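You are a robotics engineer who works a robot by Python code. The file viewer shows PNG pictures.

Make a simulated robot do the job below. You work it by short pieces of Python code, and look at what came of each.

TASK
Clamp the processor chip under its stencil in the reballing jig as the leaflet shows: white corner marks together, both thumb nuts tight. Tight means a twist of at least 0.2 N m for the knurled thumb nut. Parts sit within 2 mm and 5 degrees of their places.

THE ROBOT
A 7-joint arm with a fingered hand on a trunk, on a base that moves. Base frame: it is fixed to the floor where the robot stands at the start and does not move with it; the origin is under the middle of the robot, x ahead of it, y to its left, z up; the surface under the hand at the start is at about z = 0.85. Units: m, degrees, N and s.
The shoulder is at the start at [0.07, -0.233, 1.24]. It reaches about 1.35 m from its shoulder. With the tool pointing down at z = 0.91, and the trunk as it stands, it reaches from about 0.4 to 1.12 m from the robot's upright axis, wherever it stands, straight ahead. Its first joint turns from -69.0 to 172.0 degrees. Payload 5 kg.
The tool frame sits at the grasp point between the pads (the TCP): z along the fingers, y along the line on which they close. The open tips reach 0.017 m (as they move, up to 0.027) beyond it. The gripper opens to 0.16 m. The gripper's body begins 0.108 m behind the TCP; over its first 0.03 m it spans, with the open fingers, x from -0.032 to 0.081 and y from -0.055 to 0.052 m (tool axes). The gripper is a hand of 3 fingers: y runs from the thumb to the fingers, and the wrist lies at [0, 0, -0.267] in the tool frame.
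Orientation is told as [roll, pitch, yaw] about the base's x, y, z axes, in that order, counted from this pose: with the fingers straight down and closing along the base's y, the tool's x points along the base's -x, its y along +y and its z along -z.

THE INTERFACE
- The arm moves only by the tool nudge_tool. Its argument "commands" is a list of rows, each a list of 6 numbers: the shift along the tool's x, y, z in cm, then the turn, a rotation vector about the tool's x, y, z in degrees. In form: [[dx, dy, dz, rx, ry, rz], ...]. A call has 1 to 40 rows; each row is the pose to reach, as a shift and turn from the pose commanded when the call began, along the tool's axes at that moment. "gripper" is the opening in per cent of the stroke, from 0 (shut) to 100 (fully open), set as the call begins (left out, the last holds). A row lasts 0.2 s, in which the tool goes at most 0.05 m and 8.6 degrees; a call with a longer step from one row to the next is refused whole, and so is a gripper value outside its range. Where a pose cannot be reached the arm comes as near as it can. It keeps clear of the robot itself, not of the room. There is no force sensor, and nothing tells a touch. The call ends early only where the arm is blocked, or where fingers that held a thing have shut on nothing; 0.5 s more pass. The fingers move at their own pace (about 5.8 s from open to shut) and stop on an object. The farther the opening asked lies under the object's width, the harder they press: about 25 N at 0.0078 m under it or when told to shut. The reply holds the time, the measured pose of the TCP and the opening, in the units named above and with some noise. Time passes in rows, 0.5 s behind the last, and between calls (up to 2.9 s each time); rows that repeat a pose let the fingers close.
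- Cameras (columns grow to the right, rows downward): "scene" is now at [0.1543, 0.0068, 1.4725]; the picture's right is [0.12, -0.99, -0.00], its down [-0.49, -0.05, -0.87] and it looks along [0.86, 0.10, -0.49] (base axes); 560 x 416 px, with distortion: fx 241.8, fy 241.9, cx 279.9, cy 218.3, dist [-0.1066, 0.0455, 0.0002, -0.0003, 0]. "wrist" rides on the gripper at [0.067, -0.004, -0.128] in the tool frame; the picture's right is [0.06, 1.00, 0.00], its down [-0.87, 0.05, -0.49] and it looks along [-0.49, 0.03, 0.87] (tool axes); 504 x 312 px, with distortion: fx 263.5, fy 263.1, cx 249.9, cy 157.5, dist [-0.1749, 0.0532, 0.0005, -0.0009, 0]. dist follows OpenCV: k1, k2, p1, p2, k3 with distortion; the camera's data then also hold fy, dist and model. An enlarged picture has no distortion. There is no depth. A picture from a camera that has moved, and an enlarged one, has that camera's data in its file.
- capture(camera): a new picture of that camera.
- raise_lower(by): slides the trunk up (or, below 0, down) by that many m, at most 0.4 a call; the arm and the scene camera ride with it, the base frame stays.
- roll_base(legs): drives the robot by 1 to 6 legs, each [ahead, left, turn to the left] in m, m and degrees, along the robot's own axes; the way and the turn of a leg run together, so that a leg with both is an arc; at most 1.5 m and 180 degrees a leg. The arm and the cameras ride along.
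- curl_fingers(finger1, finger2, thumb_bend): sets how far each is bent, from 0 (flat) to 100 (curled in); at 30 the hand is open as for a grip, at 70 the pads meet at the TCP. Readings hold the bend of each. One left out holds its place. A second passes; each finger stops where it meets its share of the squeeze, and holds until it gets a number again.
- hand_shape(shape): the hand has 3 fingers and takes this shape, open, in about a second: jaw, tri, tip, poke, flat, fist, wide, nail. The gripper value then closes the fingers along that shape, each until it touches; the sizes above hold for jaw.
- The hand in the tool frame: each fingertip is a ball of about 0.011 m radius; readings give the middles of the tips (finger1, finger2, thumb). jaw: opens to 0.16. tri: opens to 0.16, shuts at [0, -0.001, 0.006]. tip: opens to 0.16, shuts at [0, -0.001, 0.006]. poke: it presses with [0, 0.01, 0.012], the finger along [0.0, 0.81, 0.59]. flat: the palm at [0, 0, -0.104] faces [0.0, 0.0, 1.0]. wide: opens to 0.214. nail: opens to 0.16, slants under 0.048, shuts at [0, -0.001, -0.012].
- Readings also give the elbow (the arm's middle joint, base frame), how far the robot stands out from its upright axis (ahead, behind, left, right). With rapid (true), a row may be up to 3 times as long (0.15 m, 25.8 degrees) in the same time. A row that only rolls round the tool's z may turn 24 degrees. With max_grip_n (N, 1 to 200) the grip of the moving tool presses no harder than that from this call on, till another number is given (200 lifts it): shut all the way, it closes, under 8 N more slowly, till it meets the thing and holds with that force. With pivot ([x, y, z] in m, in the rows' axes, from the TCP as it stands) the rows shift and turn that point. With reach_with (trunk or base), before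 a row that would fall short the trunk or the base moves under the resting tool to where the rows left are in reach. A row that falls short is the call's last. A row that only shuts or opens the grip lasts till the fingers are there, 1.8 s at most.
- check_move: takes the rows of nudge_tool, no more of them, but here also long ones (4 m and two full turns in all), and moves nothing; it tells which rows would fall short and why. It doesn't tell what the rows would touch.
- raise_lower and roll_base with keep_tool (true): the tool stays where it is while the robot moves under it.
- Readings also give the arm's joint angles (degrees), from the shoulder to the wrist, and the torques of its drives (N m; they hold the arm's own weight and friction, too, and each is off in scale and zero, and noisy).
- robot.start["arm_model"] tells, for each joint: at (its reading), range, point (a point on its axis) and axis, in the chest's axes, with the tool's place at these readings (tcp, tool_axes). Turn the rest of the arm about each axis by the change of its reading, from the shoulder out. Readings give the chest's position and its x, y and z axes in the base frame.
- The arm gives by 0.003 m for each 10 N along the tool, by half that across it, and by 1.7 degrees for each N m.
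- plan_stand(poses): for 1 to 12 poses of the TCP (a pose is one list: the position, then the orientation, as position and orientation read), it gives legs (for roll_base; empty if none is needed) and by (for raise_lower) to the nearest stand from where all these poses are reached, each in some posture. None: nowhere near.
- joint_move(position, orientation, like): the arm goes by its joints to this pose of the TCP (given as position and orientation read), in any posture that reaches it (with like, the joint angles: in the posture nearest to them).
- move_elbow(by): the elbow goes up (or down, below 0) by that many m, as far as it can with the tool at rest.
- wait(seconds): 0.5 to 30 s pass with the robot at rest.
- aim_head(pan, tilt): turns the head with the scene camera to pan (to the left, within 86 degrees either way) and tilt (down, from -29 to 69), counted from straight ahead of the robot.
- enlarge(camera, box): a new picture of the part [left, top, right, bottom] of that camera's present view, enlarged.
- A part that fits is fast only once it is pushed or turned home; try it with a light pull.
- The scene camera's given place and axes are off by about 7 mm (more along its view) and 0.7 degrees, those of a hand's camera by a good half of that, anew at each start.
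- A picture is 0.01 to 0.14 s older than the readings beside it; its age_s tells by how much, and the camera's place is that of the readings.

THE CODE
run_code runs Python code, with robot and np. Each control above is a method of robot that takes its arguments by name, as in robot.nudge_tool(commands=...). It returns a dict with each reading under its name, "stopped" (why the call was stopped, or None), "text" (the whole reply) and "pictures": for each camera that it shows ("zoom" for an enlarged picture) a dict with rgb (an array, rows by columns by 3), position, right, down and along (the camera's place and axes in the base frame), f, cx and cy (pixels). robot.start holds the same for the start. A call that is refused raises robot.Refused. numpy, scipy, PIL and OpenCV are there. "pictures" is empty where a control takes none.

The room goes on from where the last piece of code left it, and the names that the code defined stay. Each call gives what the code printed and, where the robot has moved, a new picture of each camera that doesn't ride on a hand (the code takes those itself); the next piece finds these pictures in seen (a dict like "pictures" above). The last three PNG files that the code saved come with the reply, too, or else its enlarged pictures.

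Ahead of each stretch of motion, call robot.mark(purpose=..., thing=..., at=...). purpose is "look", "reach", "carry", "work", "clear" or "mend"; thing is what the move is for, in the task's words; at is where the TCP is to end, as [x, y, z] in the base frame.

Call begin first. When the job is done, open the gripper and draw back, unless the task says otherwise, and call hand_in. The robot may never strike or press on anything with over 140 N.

Request:
begin()

```text
The code runs in /workdir/runs/start0.
time: 0.0
position: [0.7944, -0.1099, 1.1175]
orientation: [0.0, 0.2, 0.0]
opening: 0.1599
shape: jaw
bend: [30.0, 30.0, 30.0]
fingertips: [[0.0152, 0.0906, 0.0074], [-0.0145, 0.0901, 0.0077], [0.0005, -0.0916, 0.0053]]
joint angles: [120.8, 26.1, -108.6, 94.5, -83.8, 26.7, 65.4]
joint torques: [44.96, -5.15, 13.17, -9.94, 0.07, 0.0, 0.41]
elbow: [0.5261, -0.4501, 1.4964]
trunk travel left (down, up): [-0.63, 0.31]
robot x, y, heading: [-0.0012, 0.0033, 0.1]
stands out: [0.856, 0.28, 0.28, 0.544]
chest position: [0.0057, -0.0037, 1.2392]
chest axes: [[1.0, 0.0, -0.0049], [0.0, 1.0, 0.0031], [0.0049, -0.0031, 1.0]]
head pan, tilt: [6.6, 29.4]
at 0 s; pictures: scene
```

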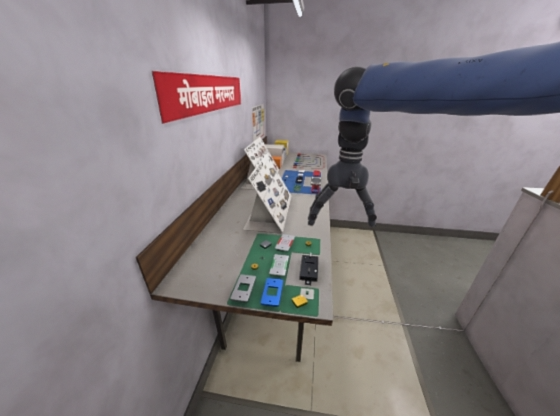

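```python
from PIL import Image
import cv2
def save(p,name):
    Image.fromarray(np.asarray(p['rgb']).astype('uint8')).save(name)
r=robot.enlarge(camera='scene',box=[220,225,330,320]); z1=r['pictures']['zoom']; save(z1,'a.png')
print(r['text']); print({k:v for k,v in z1.items() if k!='rgb'})
r=robot.enlarge(camera='scene',box=[225,130,325,240]); z2=r['pictures']['zoom']; save(z2,'b.png')
r=robot.capture(camera='wrist'); w0=r['pictures']['wrist']; save(w0,'c.png')
print({k:v for k,v in w0.items() if k!='rgb'})
print(robot.start.keys()); print(robot.start['arm_model'])
```

```text
4.25 times; it has an f, cx and cy of its own
{'position': array([0.1543, 0.0068, 1.4725]), 'right': array([ 0.1156, -0.9933, -0.0036]), 'down': array([-0.4918, -0.0541, -0.869 ]), 'along': array([ 0.863 ,  0.1022, -0.4947]), 'f': 1026.9, 'cx': 301.2, 'cy': -28.7, 'age_s': 0.023}
{'position': array([ 0.7262, -0.1132,  1.2434]), 'right': array([-6.230e-02,  9.981e-01, -1.000e-04]), 'down': array([0.8699, 0.0544, 0.4903]), 'along': array([ 0.4893,  0.0304, -0.8715]), 'f': 263.5, 'cx': 249.9, 'cy': 157.5, 'fy': 263.1, 'dist': array([-0.1749,  0.0532,  0.0005, -0.0009,  0.    ]), 'model': 'radial', 'age_s': 0.035}
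dict_keys(['stopped', 'text', 'time', 'position', 'orientation', 'opening', 'shape', 'bend', 'fingertips', 'joint angles', 'joint torques', 'elbow', 'trunk travel left (down, up)', 'robot x, y, heading', 'stands out', 'chest position', 'chest axes', 'head pan, tilt', 'pictures', 'arm_model'])
{'at': [120.76, 26.06, -108.64, 94.5, -83.76, 26.69, 65.4], 'range': [[-66.0, 170.0], [-23.0, 147.0], [-147.0, 147.0], [2.0, 144.0], [-84.0, 84.0], [-115.0, 115.0], [-172.0, 172.0]], 'point': [[0.064, -0.1415, 0.0013], [0.064, -0.2294, 0.0016], [0.1936, -0.3032, 0.0798], [0.5159, -0.4433, 0.2601], [0.7412, -0.0827, 0.2358], [0.7804, -0.1008, 0.152], [0.7809, -0.1011, 0.097]], 'axis': [[0.0, -1.0, 0.0031], [0.5156, -0.0026, -0.8568], [0.7697, -0.4379, 0.4645], [-0.3683, 0.2898, 0.8834], [0.8083, -0.3697, 0.4582], [0.4166, 0.9091, -0.0014], [0.0087, -0.0055, -0.9999]], 'slides': [False, False, False, False, False, False, False], 'tcp': [0.7827, -0.1023, -0.1147], 'tool_axes': [[-1.0, 0.0003, -0.0087], [0.0004, 1.0, -0.0055], [0.0087, -0.0055, -0.9999]]}
at 0 s; pictures: a.png, b.png, c.png
```

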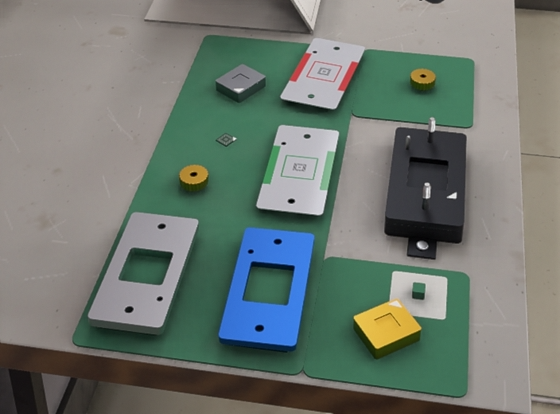

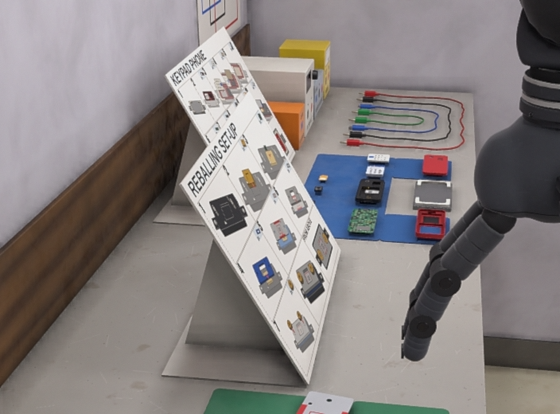

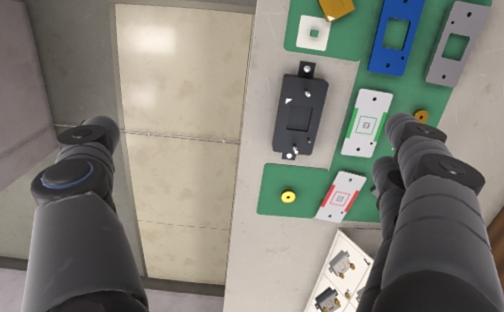

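```python
r=robot.enlarge(camera='scene',box=[242,155,302,235]); zl=r['pictures']['zoom']; save(zl,'a.png'); print(r['text'], zl['rgb'].shape)
print({k:v for k,v in zl.items() if k!='rgb'})
r=robot.enlarge(camera='wrist',box=[295,222,395,312]); z=r['pictures']['zoom']; save(z,'b.png'); print(r['text'], z['rgb'].shape)
```

```text
5.13 times; it has an f, cx and cy of its own (414, 560, 3)
{'position': array([0.1543, 0.0068, 1.4725]), 'right': array([ 0.1156, -0.9933, -0.0036]), 'down': array([-0.4918, -0.0541, -0.869 ]), 'along': array([ 0.863 ,  0.1022, -0.4947]), 'f': 1239.4, 'cx': 320.9, 'cy': 327.5, 'age_s': 0.023}
2.90 times; it has an f, cx and cy of its own (313, 504, 3)
at 0 s; pictures: a.png, b.png
```

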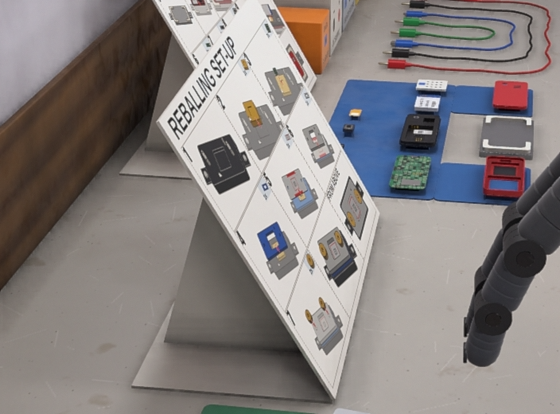

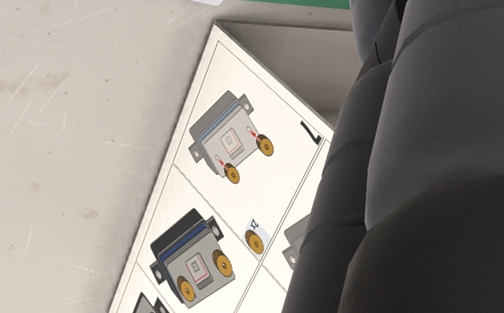

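```python
def zoomavg(cam,box,n=4):
    ims=[]
    for i in range(n):
        z=robot.enlarge(camera=cam,box=box)['pictures']['zoom']; ims.append(np.asarray(z['rgb']).astype(float))
    z=dict(z); z['rgb']=np.mean(ims,0); return z
def ray(p,u,v):
    if 'dist' in p and p.get('dist') is not None:
        K=np.array([[p['f'],0,p['cx']],[0,p.get('fy',p['f']),p['cy']],[0,0,1]])
        x,y=cv2.undistortPointsIter(np.array([[[u,v]]],float),K,np.array(p['dist'],float),None,None,(3,50,1e-9))[0,0]
    else:
        x=(u-p['cx'])/p['f']; y=(v-p['cy'])/p['f']
    d=np.array(p['along'])+x*np.array(p['right'])+y*np.array(p['down'])
    return np.array(p['position']),d/np.linalg.norm(d)
def onz(p,u,v,z):
    o,d=ray(p,u,v); return o+d*(z-o[2])/d[2]
def proj(p,P):
    P=np.atleast_2d(P)-np.array(p['position'])
    R=np.array([p['right'],p['down'],p['along']]); Q=P@R.T
    if 'dist' in p and p.get('dist') is not None:
        K=np.array([[p['f'],0,p['cx']],[0,p.get('fy',p['f']),p['cy']],[0,0,1]])
        return cv2.projectPoints(Q,np.zeros(3),np.zeros(3),K,np.array(p['dist'],float))[0][:,0]
    return np.c_[p['cx']+p['f']*Q[:,0]/Q[:,2],p['cy']+p['f']*Q[:,1]/Q[:,2]]
zl=zoomavg('scene',[242,162,302,232],6); print(zl['f'],zl['cx'],zl['cy'])
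save(zl,'a.png')
s=zl['f']/1239.4
src=np.array([[157,122],[252,-5],[380,212],[333,400]],float)
src=(src-[320.9,327.5])*s+[zl['cx'],zl['cy']]
H=cv2.getPerspectiveTransform(src.astype('f4'),np.array([[0,0],[1400,0],[1400,1000],[0,1000]],'f4'))
im=cv2.warpPerspective(zl['rgb'].astype('uint8'),H,(1400,1000),flags=cv2.INTER_CUBIC)
Image.fromarray(im).save('b.png')
```

```text
1419.3 326.8 332.9
at 0 s; pictures: a.png, b.png
```

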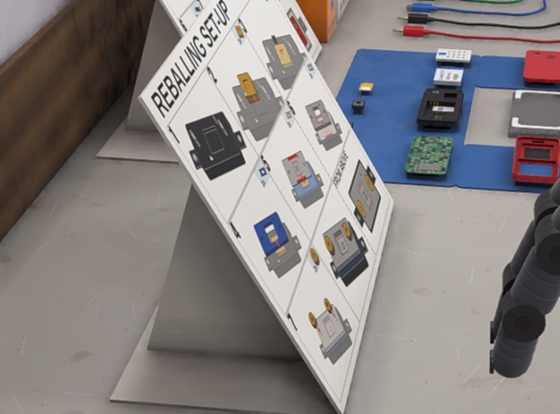

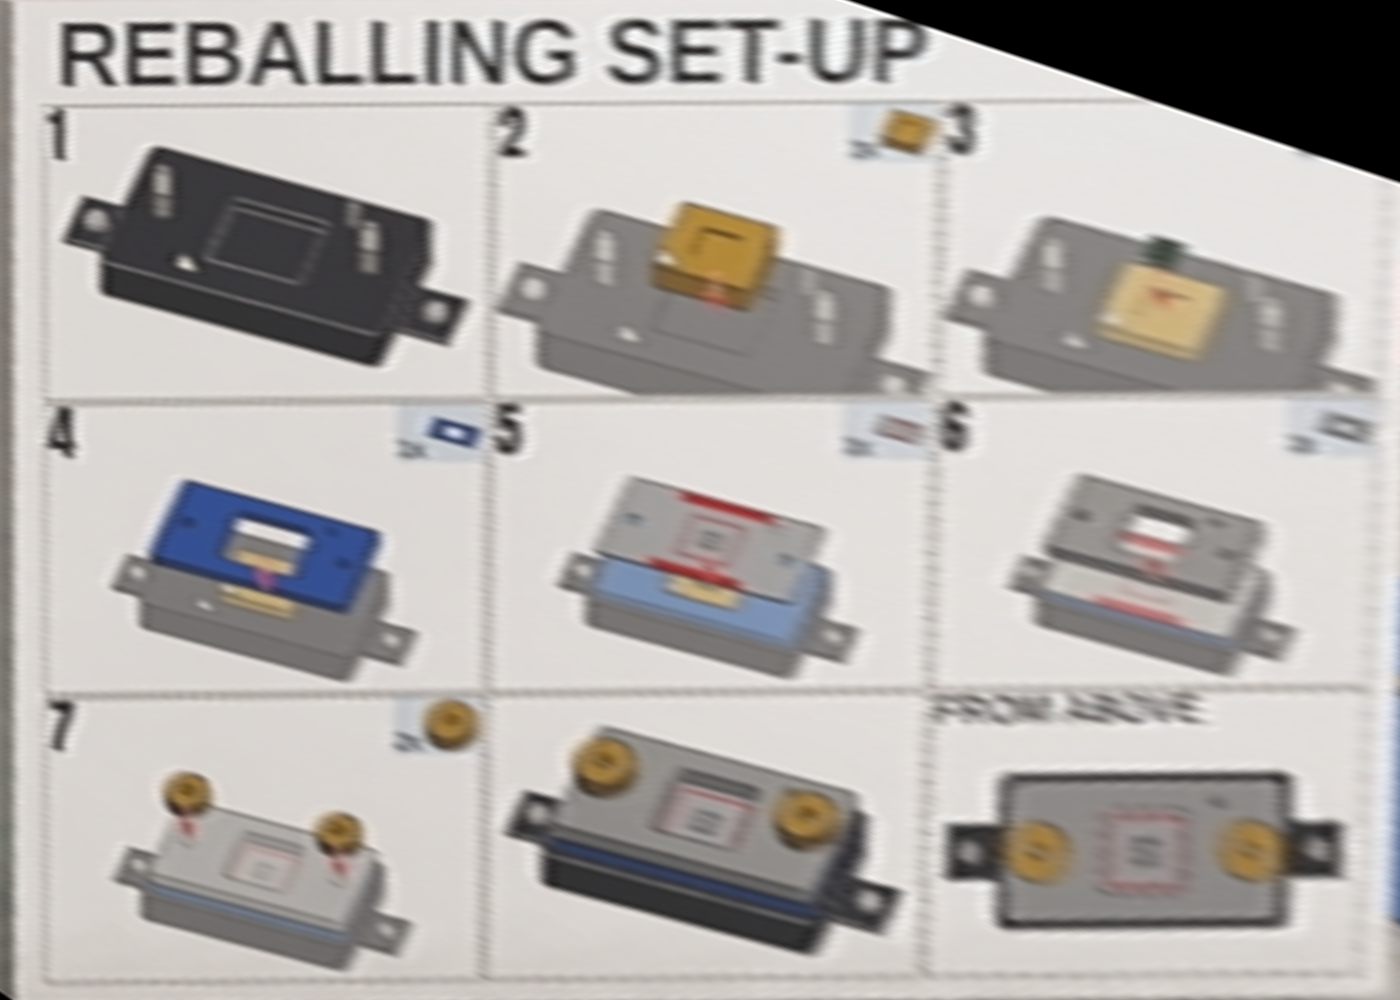

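```python
def up(z,name,k=2,crop=None):
    im=np.asarray(z['rgb']).clip(0,255).astype('uint8')
    if crop: im=im[crop[1]:crop[3],crop[0]:crop[2]]
    Image.fromarray(cv2.resize(im,None,fx=k,fy=k,interpolation=cv2.INTER_CUBIC)).save(name)
zl2=zoomavg('scene',[262,158,292,188],8); print(zl2['f'],zl2['cx'],zl2['cy'])
src=np.array([[157,122],[252,-5],[380,212],[333,400]],float)
s=zl2['f']/1239.4
src=(src-[320.9,327.5])*s+[zl2['cx'],zl2['cy']]
H=cv2.getPerspectiveTransform(src.astype('f4'),np.array([[0,0],[1400,0],[1400,1000],[0,1000]],'f4'))
im=cv2.warpPerspective(zl2['rgb'].astype('uint8'),H,(1400,1000),flags=cv2.INTER_CUBIC)
Image.fromarray(im[:700,400:]).save('a.png')
za=zoomavg('scene',[286,283,322,310],8); up(za,'b.png')
zb=zoomavg('scene',[246,236,286,272],8); up(zb,'c.png')
```

```text
3296.4 319.7 827.2
at 0 s; pictures: a.png, b.png, c.png
```

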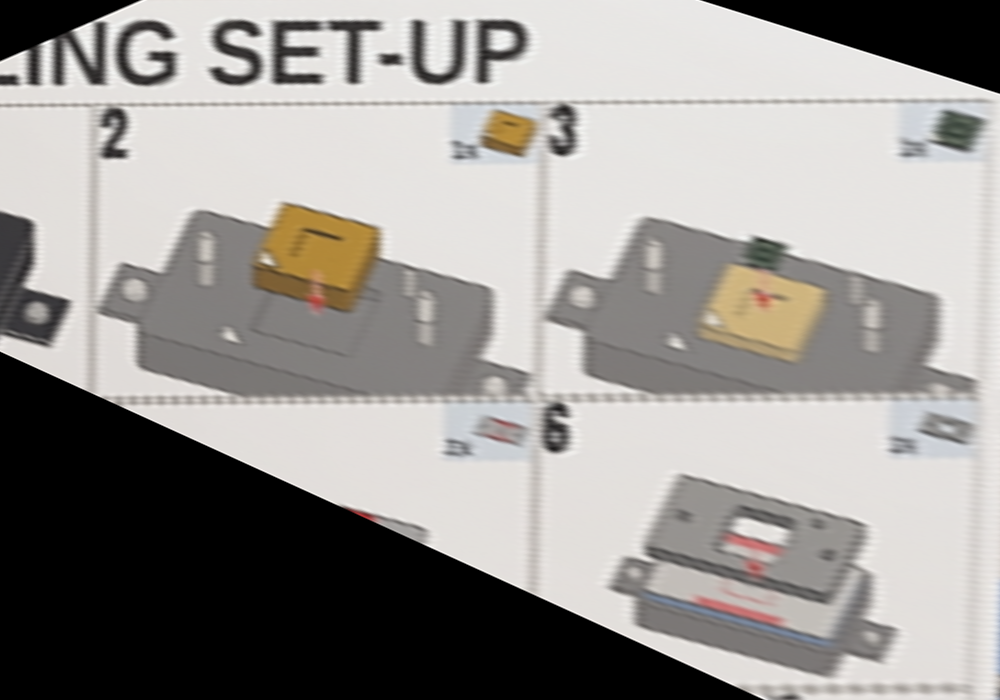

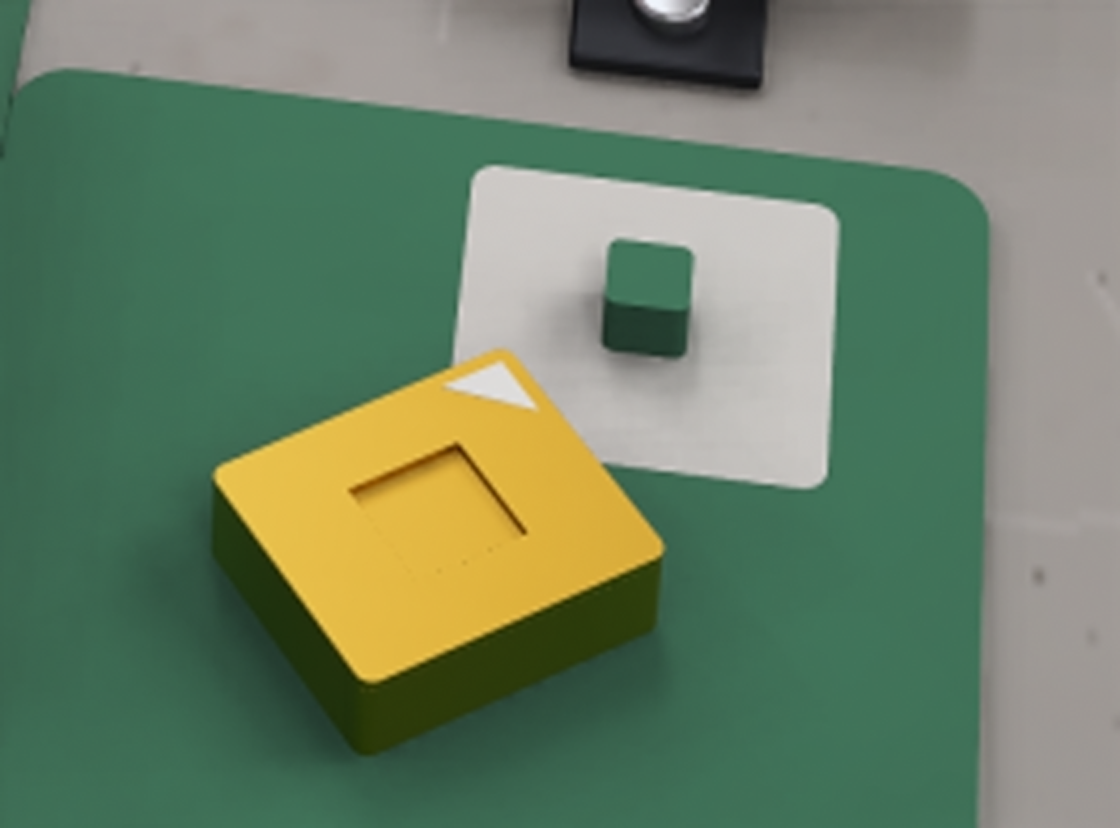

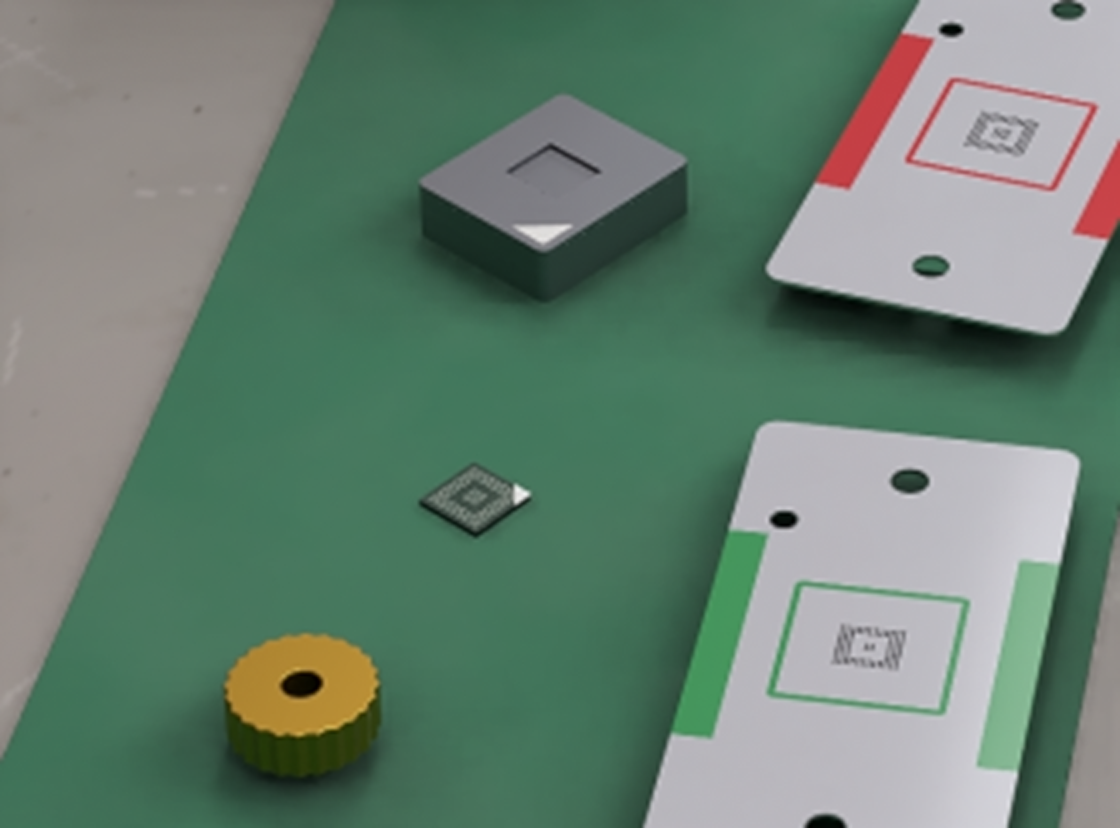

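```python
zj=zoomavg('scene',[290,245,330,287],8); up(zj,'a.png')
zp=zoomavg('scene',[228,270,288,310],8); up(zp,'b.png')
zs=zoomavg('scene',[270,228,320,258],8); up(zs,'c.png')
```

```text
at 0 s; pictures: a.png, b.png, c.png
```

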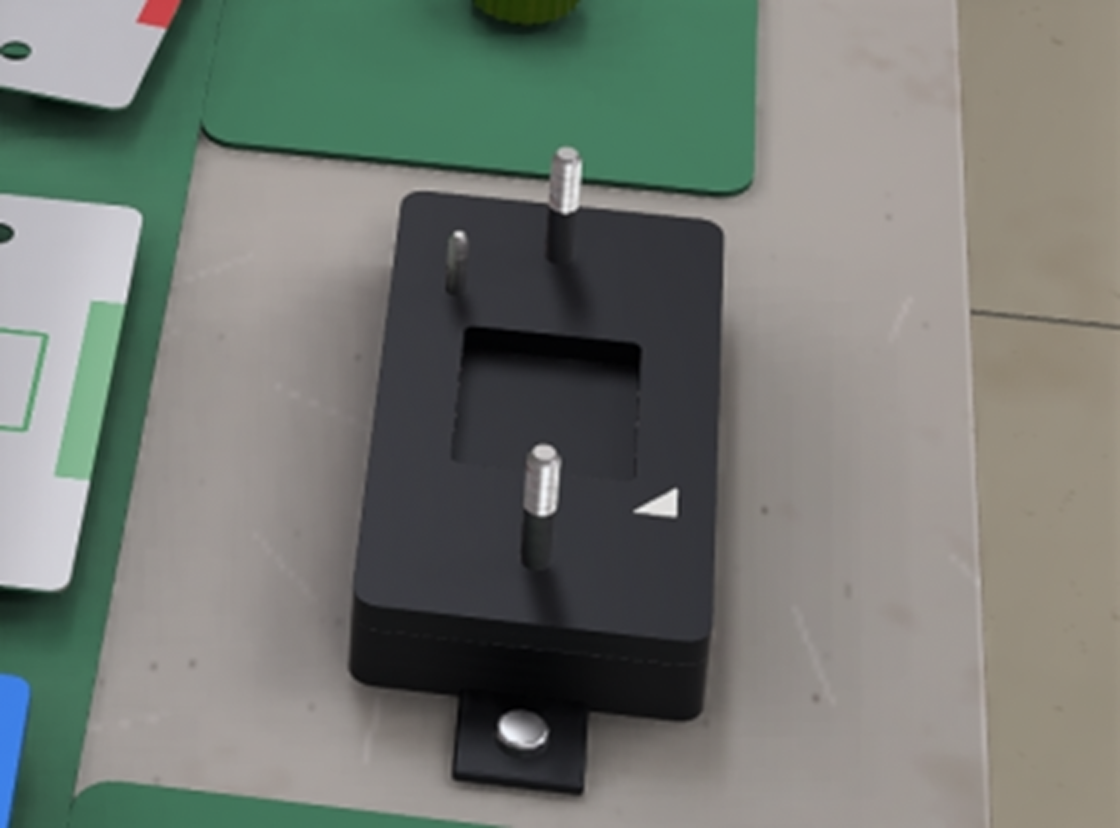

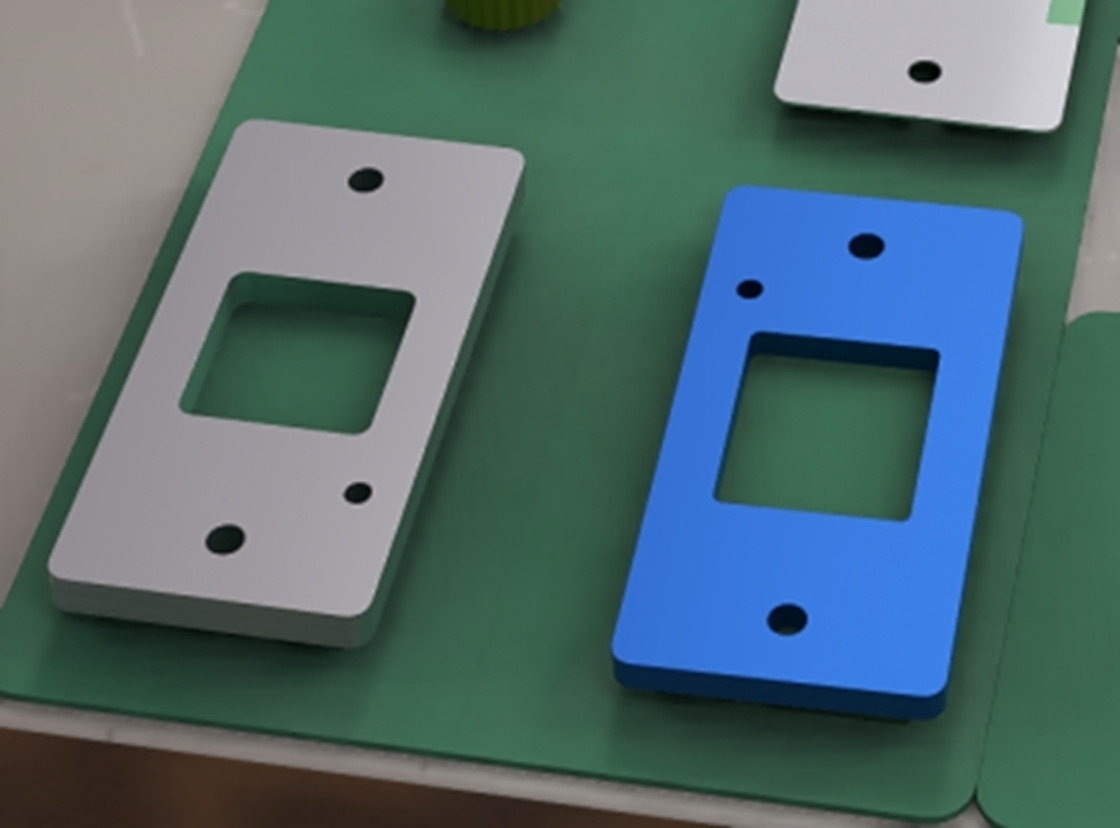

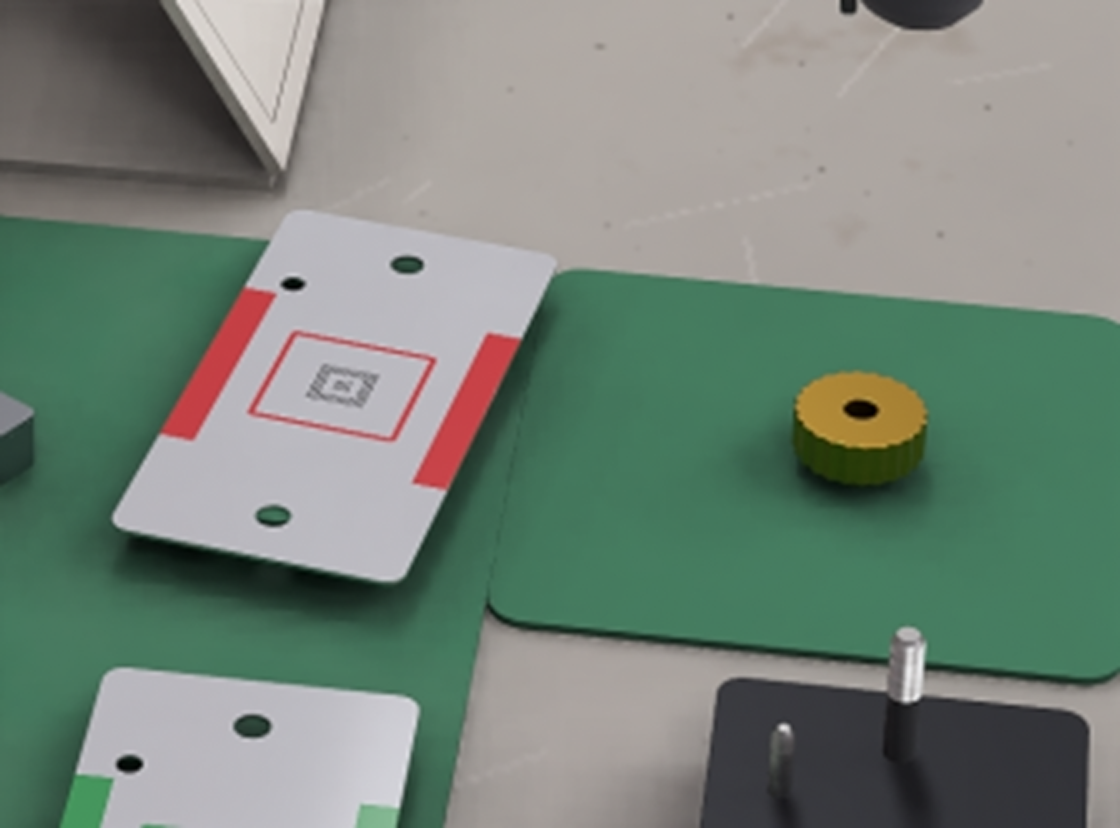

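```python
w1=zoomavg('wrist',[260,55,345,165],6); up(w1,'a.png',3)
w2=zoomavg('wrist',[280,0,400,75],6); up(w2,'b.png',2.5)
w3=zoomavg('wrist',[360,0,500,95],6); up(w3,'c.png',2.5)
for w in (w1,w2,w3): print({k:v for k,v in w.items() if k!='rgb'},w['rgb'].shape)
```

```text
{'position': array([ 0.7262, -0.1132,  1.2434]), 'right': array([-6.230e-02,  9.981e-01, -1.000e-04]), 'down': array([0.8699, 0.0544, 0.4903]), 'along': array([ 0.4893,  0.0304, -0.8715]), 'f': 710.9, 'cx': 103.0, 'cy': 291.9, 'age_s': 0.035} (313, 504, 3)
{'position': array([ 0.7262, -0.1132,  1.2434]), 'right': array([-6.230e-02,  9.981e-01, -1.000e-04]), 'down': array([0.8699, 0.0544, 0.4903]), 'along': array([ 0.4893,  0.0304, -0.8715]), 'f': 878.8, 'cx': -82.2, 'cy': 593.9, 'age_s': 0.035} (313, 504, 3)
{'position': array([ 0.7262, -0.1132,  1.2434]), 'right': array([-6.230e-02,  9.981e-01, -1.000e-04]), 'down': array([0.8699, 0.0544, 0.4903]), 'along': array([ 0.4893,  0.0304, -0.8715]), 'f': 688.5, 'cx': -277.0, 'cy': 483.2, 'age_s': 0.035} (313, 504, 3)
at 0 s; pictures: a.png, b.png, c.png
```

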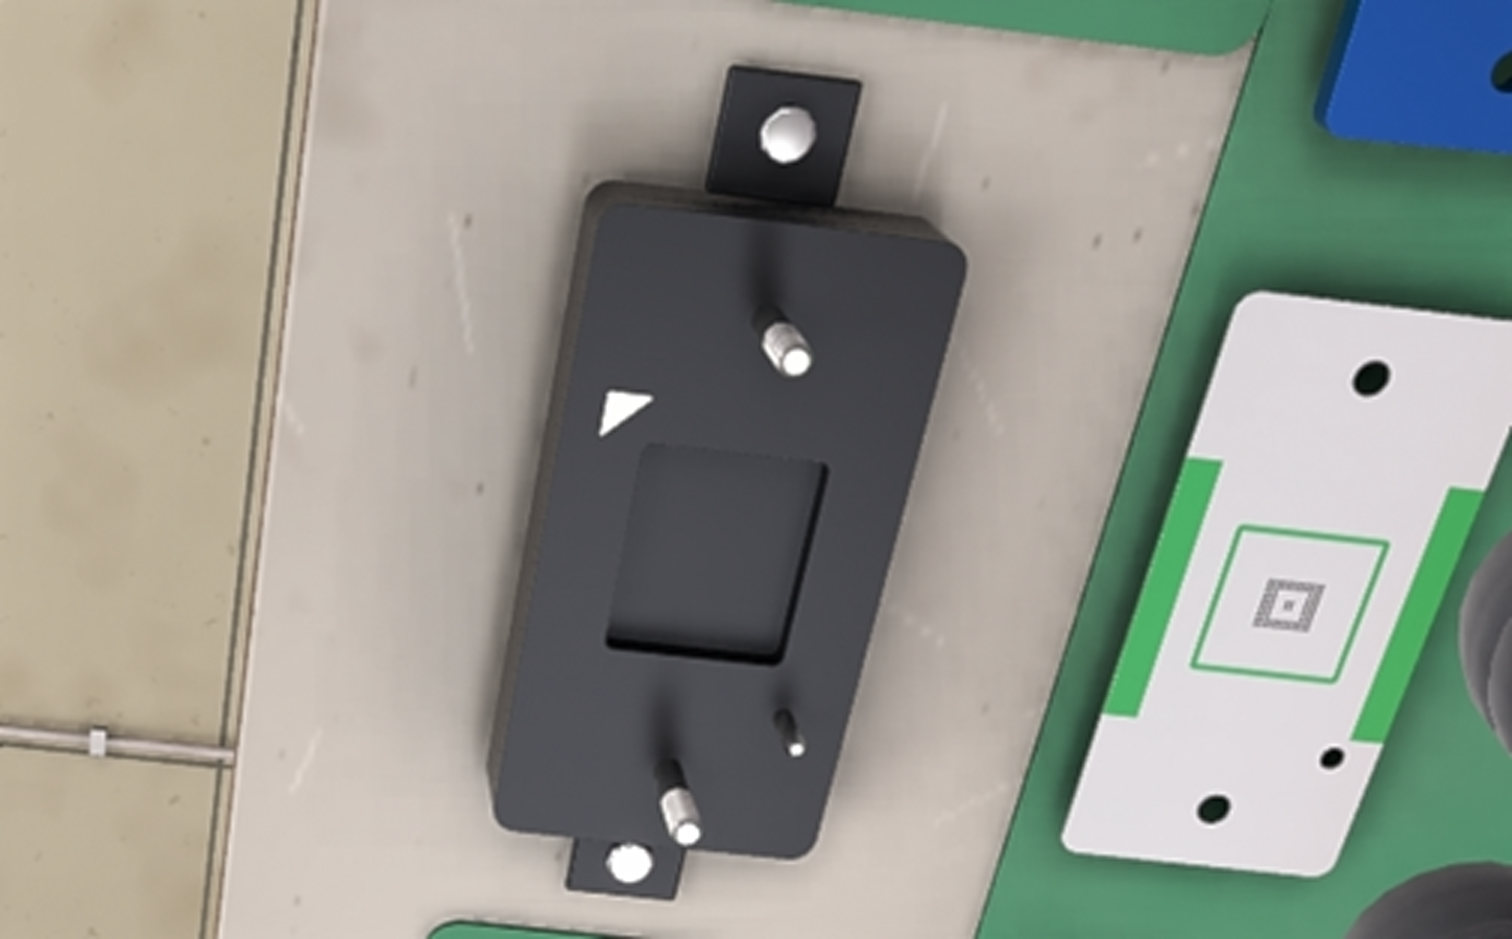

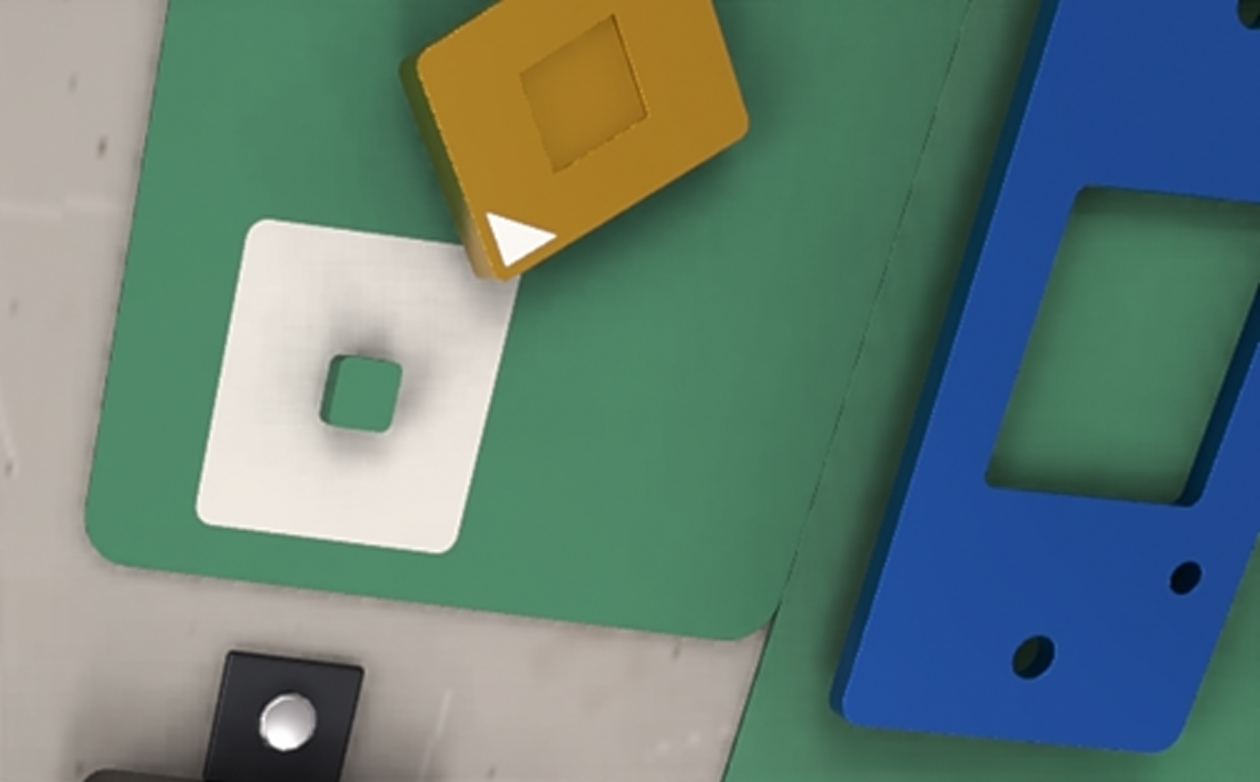

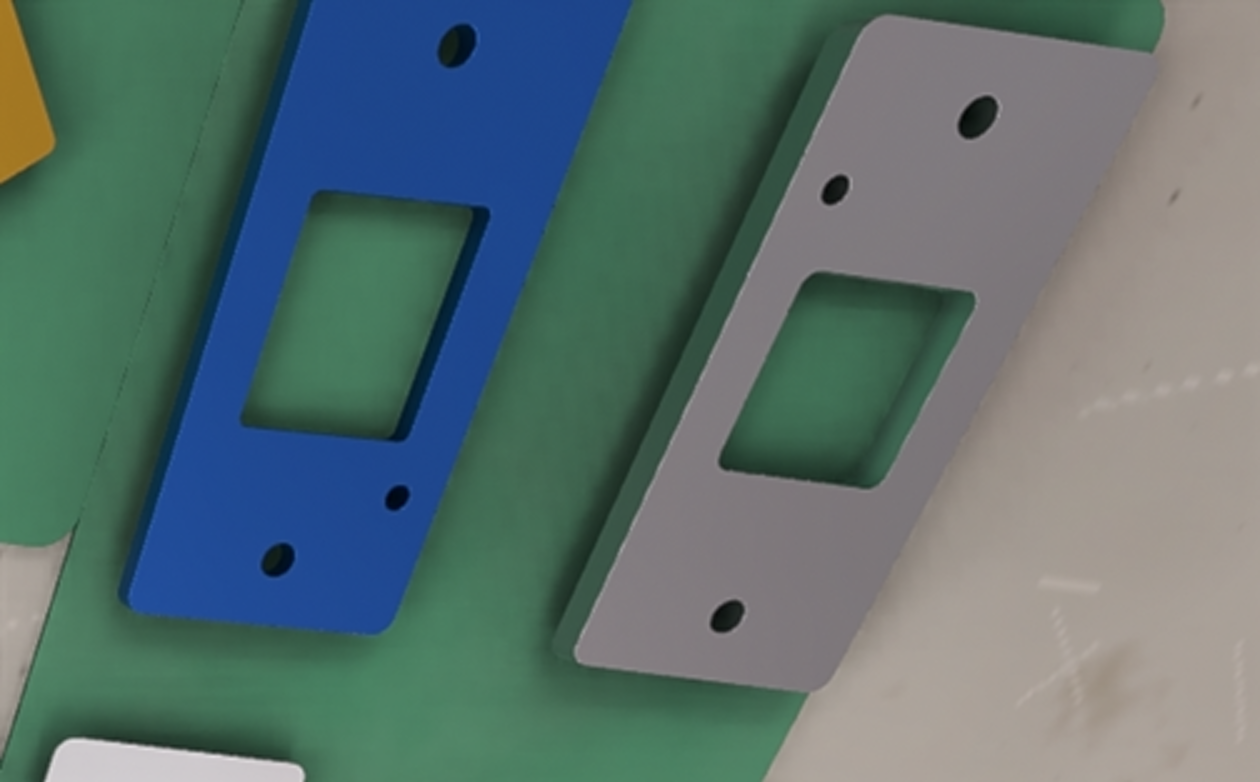

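```python
w4=zoomavg('wrist',[270,160,375,228],6); up(w4,'a.png',3)
w5=zoomavg('wrist',[335,80,445,165],6); up(w5,'b.png',2.5)
zh=zoomavg('scene',[300,165,390,232],6); up(zh,'c.png',2)
```

```text
at 0 s; pictures: a.png, b.png, c.png
```

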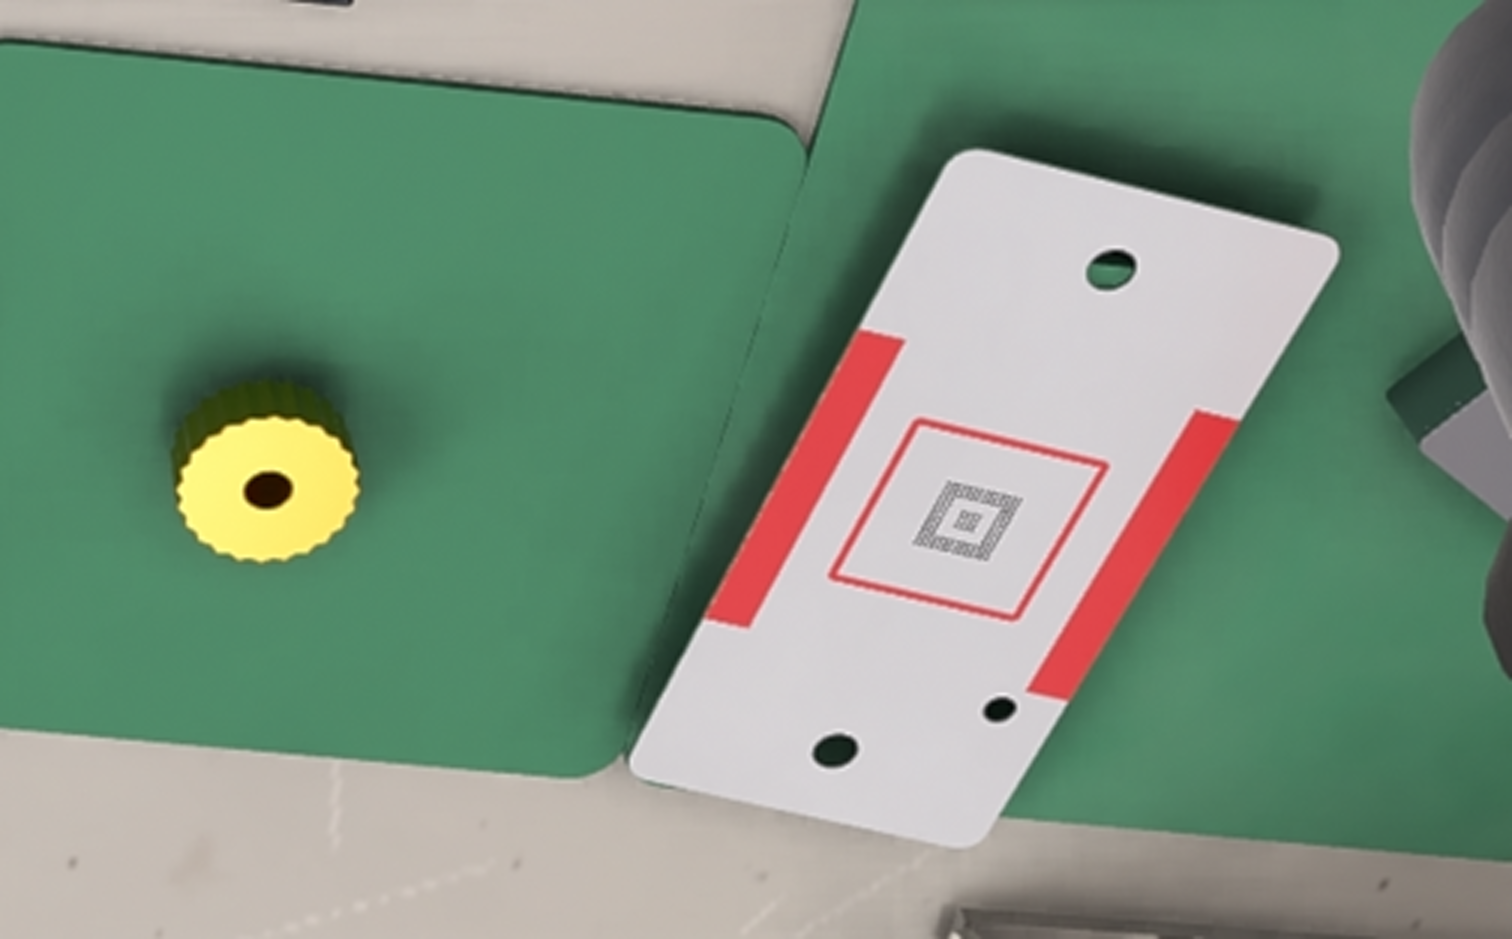

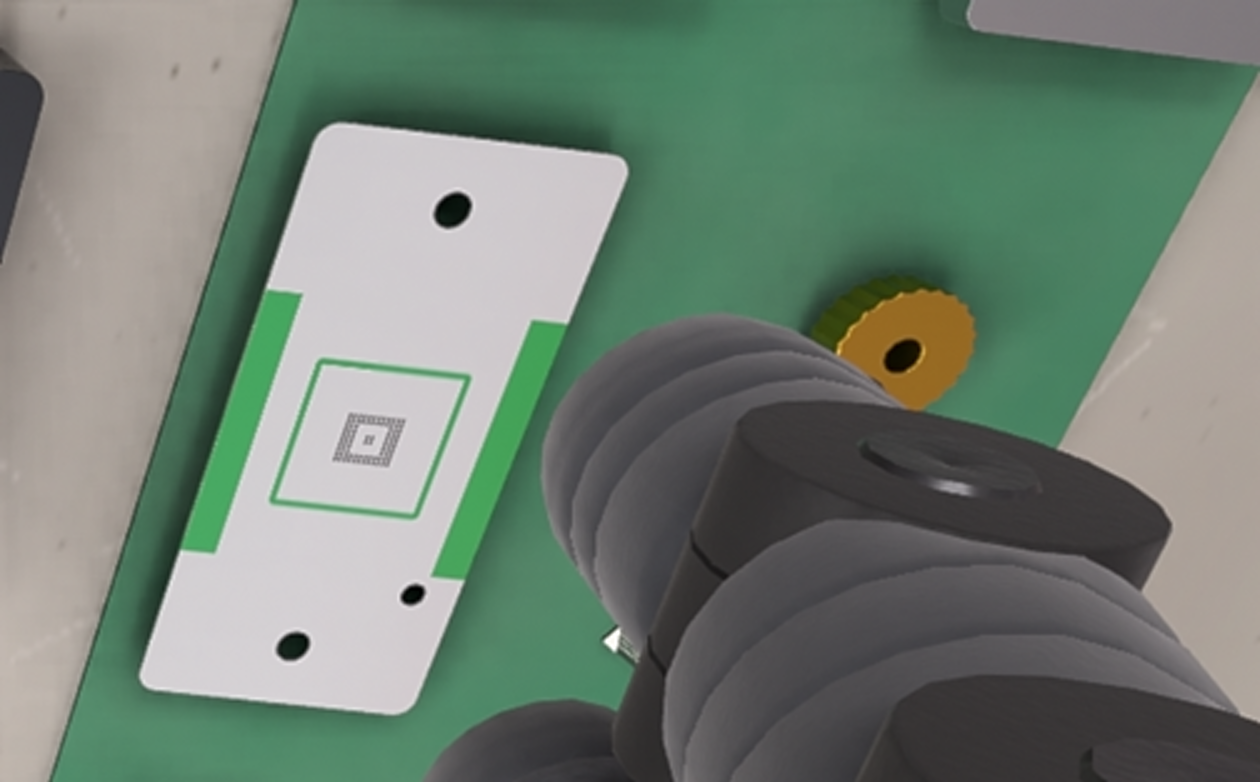

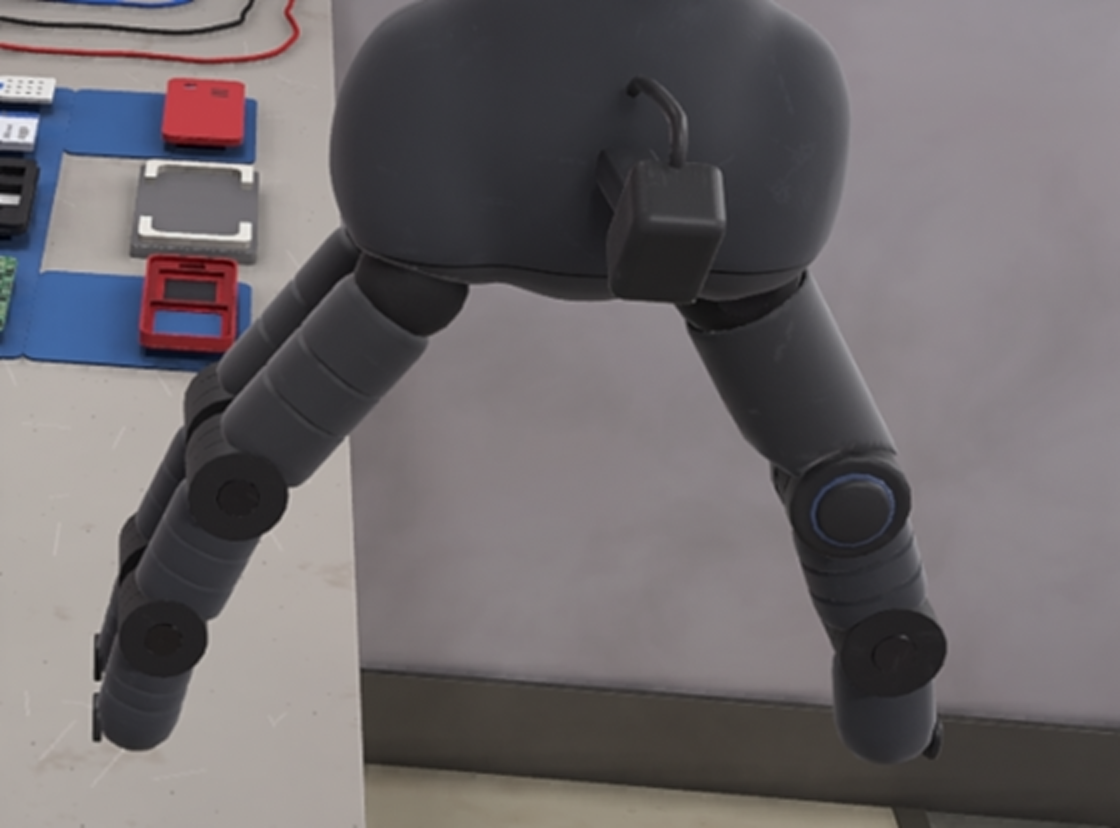

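```python
r=robot.capture(camera='wrist'); print(r.keys(), r['text'])
from scipy.spatial.transform import Rotation as Rot
from scipy.optimize import least_squares
OBS=[]
def meta(p): return {k:v for k,v in p.items() if k!='rgb'}
def add(cam,view,p,k,pts,off=(0,0)):
    for n,(U,V) in pts.items():
        OBS.append(dict(cam=cam,view=view,p=meta(p),n=n,u=(U+.5)/k-.5+off[0],v=(V+.5)/k-.5+off[1]))
add('s','s0',zj,2,dict(studN=(544,452),studF=(567,154),pin=(459,234),jm0=(677,517),jmx=(678,487),jmy=(633,513),earNL=(452,776),earNR=(584,787),pkFL=(465,325),pkFR=(642,343)))
add('w','w0',w1,3,dict(studN=(796,361),studF=(688,832),pin=(796,749),jm0=(609,391),jmx=(600,436),jmy=(653,398),earNL=(862,81),earNR=(730,65),pkFL=(781,666),pkFR=(604,648)))
add('s','s0',za,2,dict(nm0=(503,361),nm1=(538,411),nm2=(443,386),np0=(458,442),np1=(527,533),np3=(348,490)))
add('w','w0',w2,2.5,dict(nm0=(506,267),nm1=(486,212),nm2=(557,236),np0=(555,173),np1=(520,74),np3=(648,116)))
add('s','s0',zp,2,dict(bF=(866,245),bN=(787,619),bP=(749,289),gF=(365,180),gN=(225,539),gP=(357,493),eN=(925,71)))
add('w','w0',w3,2.5,dict(bF=(278,560),bN=(457,45),bP=(397,497),gF=(727,616),gN=(978,117),gP=(835,189)))
add('s','s0',zs,2,dict(rF=(407,264),rN=(273,516),rP=(293,284),rC=(342,386),nutA=(860,409),eF=(252,726),eP=(129,764)))
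add('w','w0',w4,3,dict(rF=(835,750),rN=(1111,270),rP=(999,709),rC=(967,521),nutA=(268,490)))
add('s','s0',zb,2,dict(nutB=(301,683),eC=(869,647),chip0=(532,495)))
add('w','w0',w5,2.5,dict(nutB=(902,356),eC=(368,440),eN=(452,210),eF=(292,646),eP=(412,594),chip0=(602,642)))
def tri(obs):
    A=np.zeros((3,3));b=np.zeros(3)
    for o,d in obs:
        M=np.eye(3)-np.outer(d,d);A+=M;b+=M@o
    P=np.linalg.solve(A,b)
    return P,[np.linalg.norm(np.cross(P-o,d)) for o,d in obs]
names=sorted({o['n'] for o in OBS})
for n in names:
    P,e=tri([ray(o['p'],o['u'],o['v']) for o in OBS if o['n']==n]); print(n,P.round(4),np.round(e,4))
```

```text
dict_keys(['stopped', 'text', 'taken', 'pictures']) taken
bF [0.7735 0.0987 0.858 ] [0.0029 0.0029]
bN [0.6821 0.1002 0.8593] [0.0025 0.0025]
bP [0.7597 0.1192 0.8579] [0.0028 0.0028]
chip0 [0.9206 0.1592 0.8411] [0.0029 0.0029]
eC [0.8751 0.0923 0.8508] [0.0032 0.0032]
eF [0.9216 0.0906 0.8494] [0.0033 0.0033]
eN [0.829  0.0941 0.852 ] [0.0032 0.0032]
eP [0.9082 0.1115 0.8496] [0.0032 0.0032]
earNL [ 0.7834 -0.0087  0.8445] [0.003 0.003]
earNR [ 0.7819 -0.0327  0.8461] [0.0031 0.0031]
gF [0.7786 0.1982 0.8591] [0.0027 0.0027]
gN [0.6872 0.2017 0.8606] [0.0024 0.0024]
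gP [0.7002 0.1809 0.8604] [0.0025 0.0025]
jm0 [ 0.8365 -0.0491  0.8632] [0.0032 0.0032]
jmx [ 0.8451 -0.0495  0.863 ] [0.0033 0.0033]
jmy [ 0.8376 -0.0408  0.8624] [0.0031 0.0031]
nm0 [ 0.7224 -0.0017  0.8578] [0.0026 0.0026]
nm1 [ 0.7154 -0.0061  0.8578] [0.0028 0.0028]
nm2 [0.7179 0.0051 0.8579] [0.0025 0.0025]
np0 [0.7097 0.003  0.8579] [0.0026 0.0026]
np1 [ 0.6976 -0.0052  0.858 ] [0.0025 0.0025]
np3 [0.7016 0.0152 0.8576] [0.0025 0.0025]
nutA [ 1.0301 -0.0186  0.8515] [0.004 0.004]
nutB [0.8506 0.186  0.8548] [0.0029 0.0029]
pin [ 0.901  -0.0057  0.8749] [0.0035 0.0035]
pkFL [ 0.8897 -0.0079  0.8611] [0.0034 0.0034]
pkFR [ 0.8874 -0.0431  0.8621] [0.0034 0.0034]
rC [1.0338 0.0851 0.8461] [0.0035 0.0035]
rF [1.0802 0.076  0.8448] [0.0036 0.0036]
rN [0.9874 0.094  0.8477] [0.0033 0.0033]
rP [1.0703 0.0989 0.8449] [0.0034 0.0034]
studF [ 0.9139 -0.0265  0.887 ] [0.0035 0.0035]
studN [ 0.8222 -0.0225  0.8889] [0.0031 0.0031]
at 0 s; pictures: none, as the robot has not moved
```

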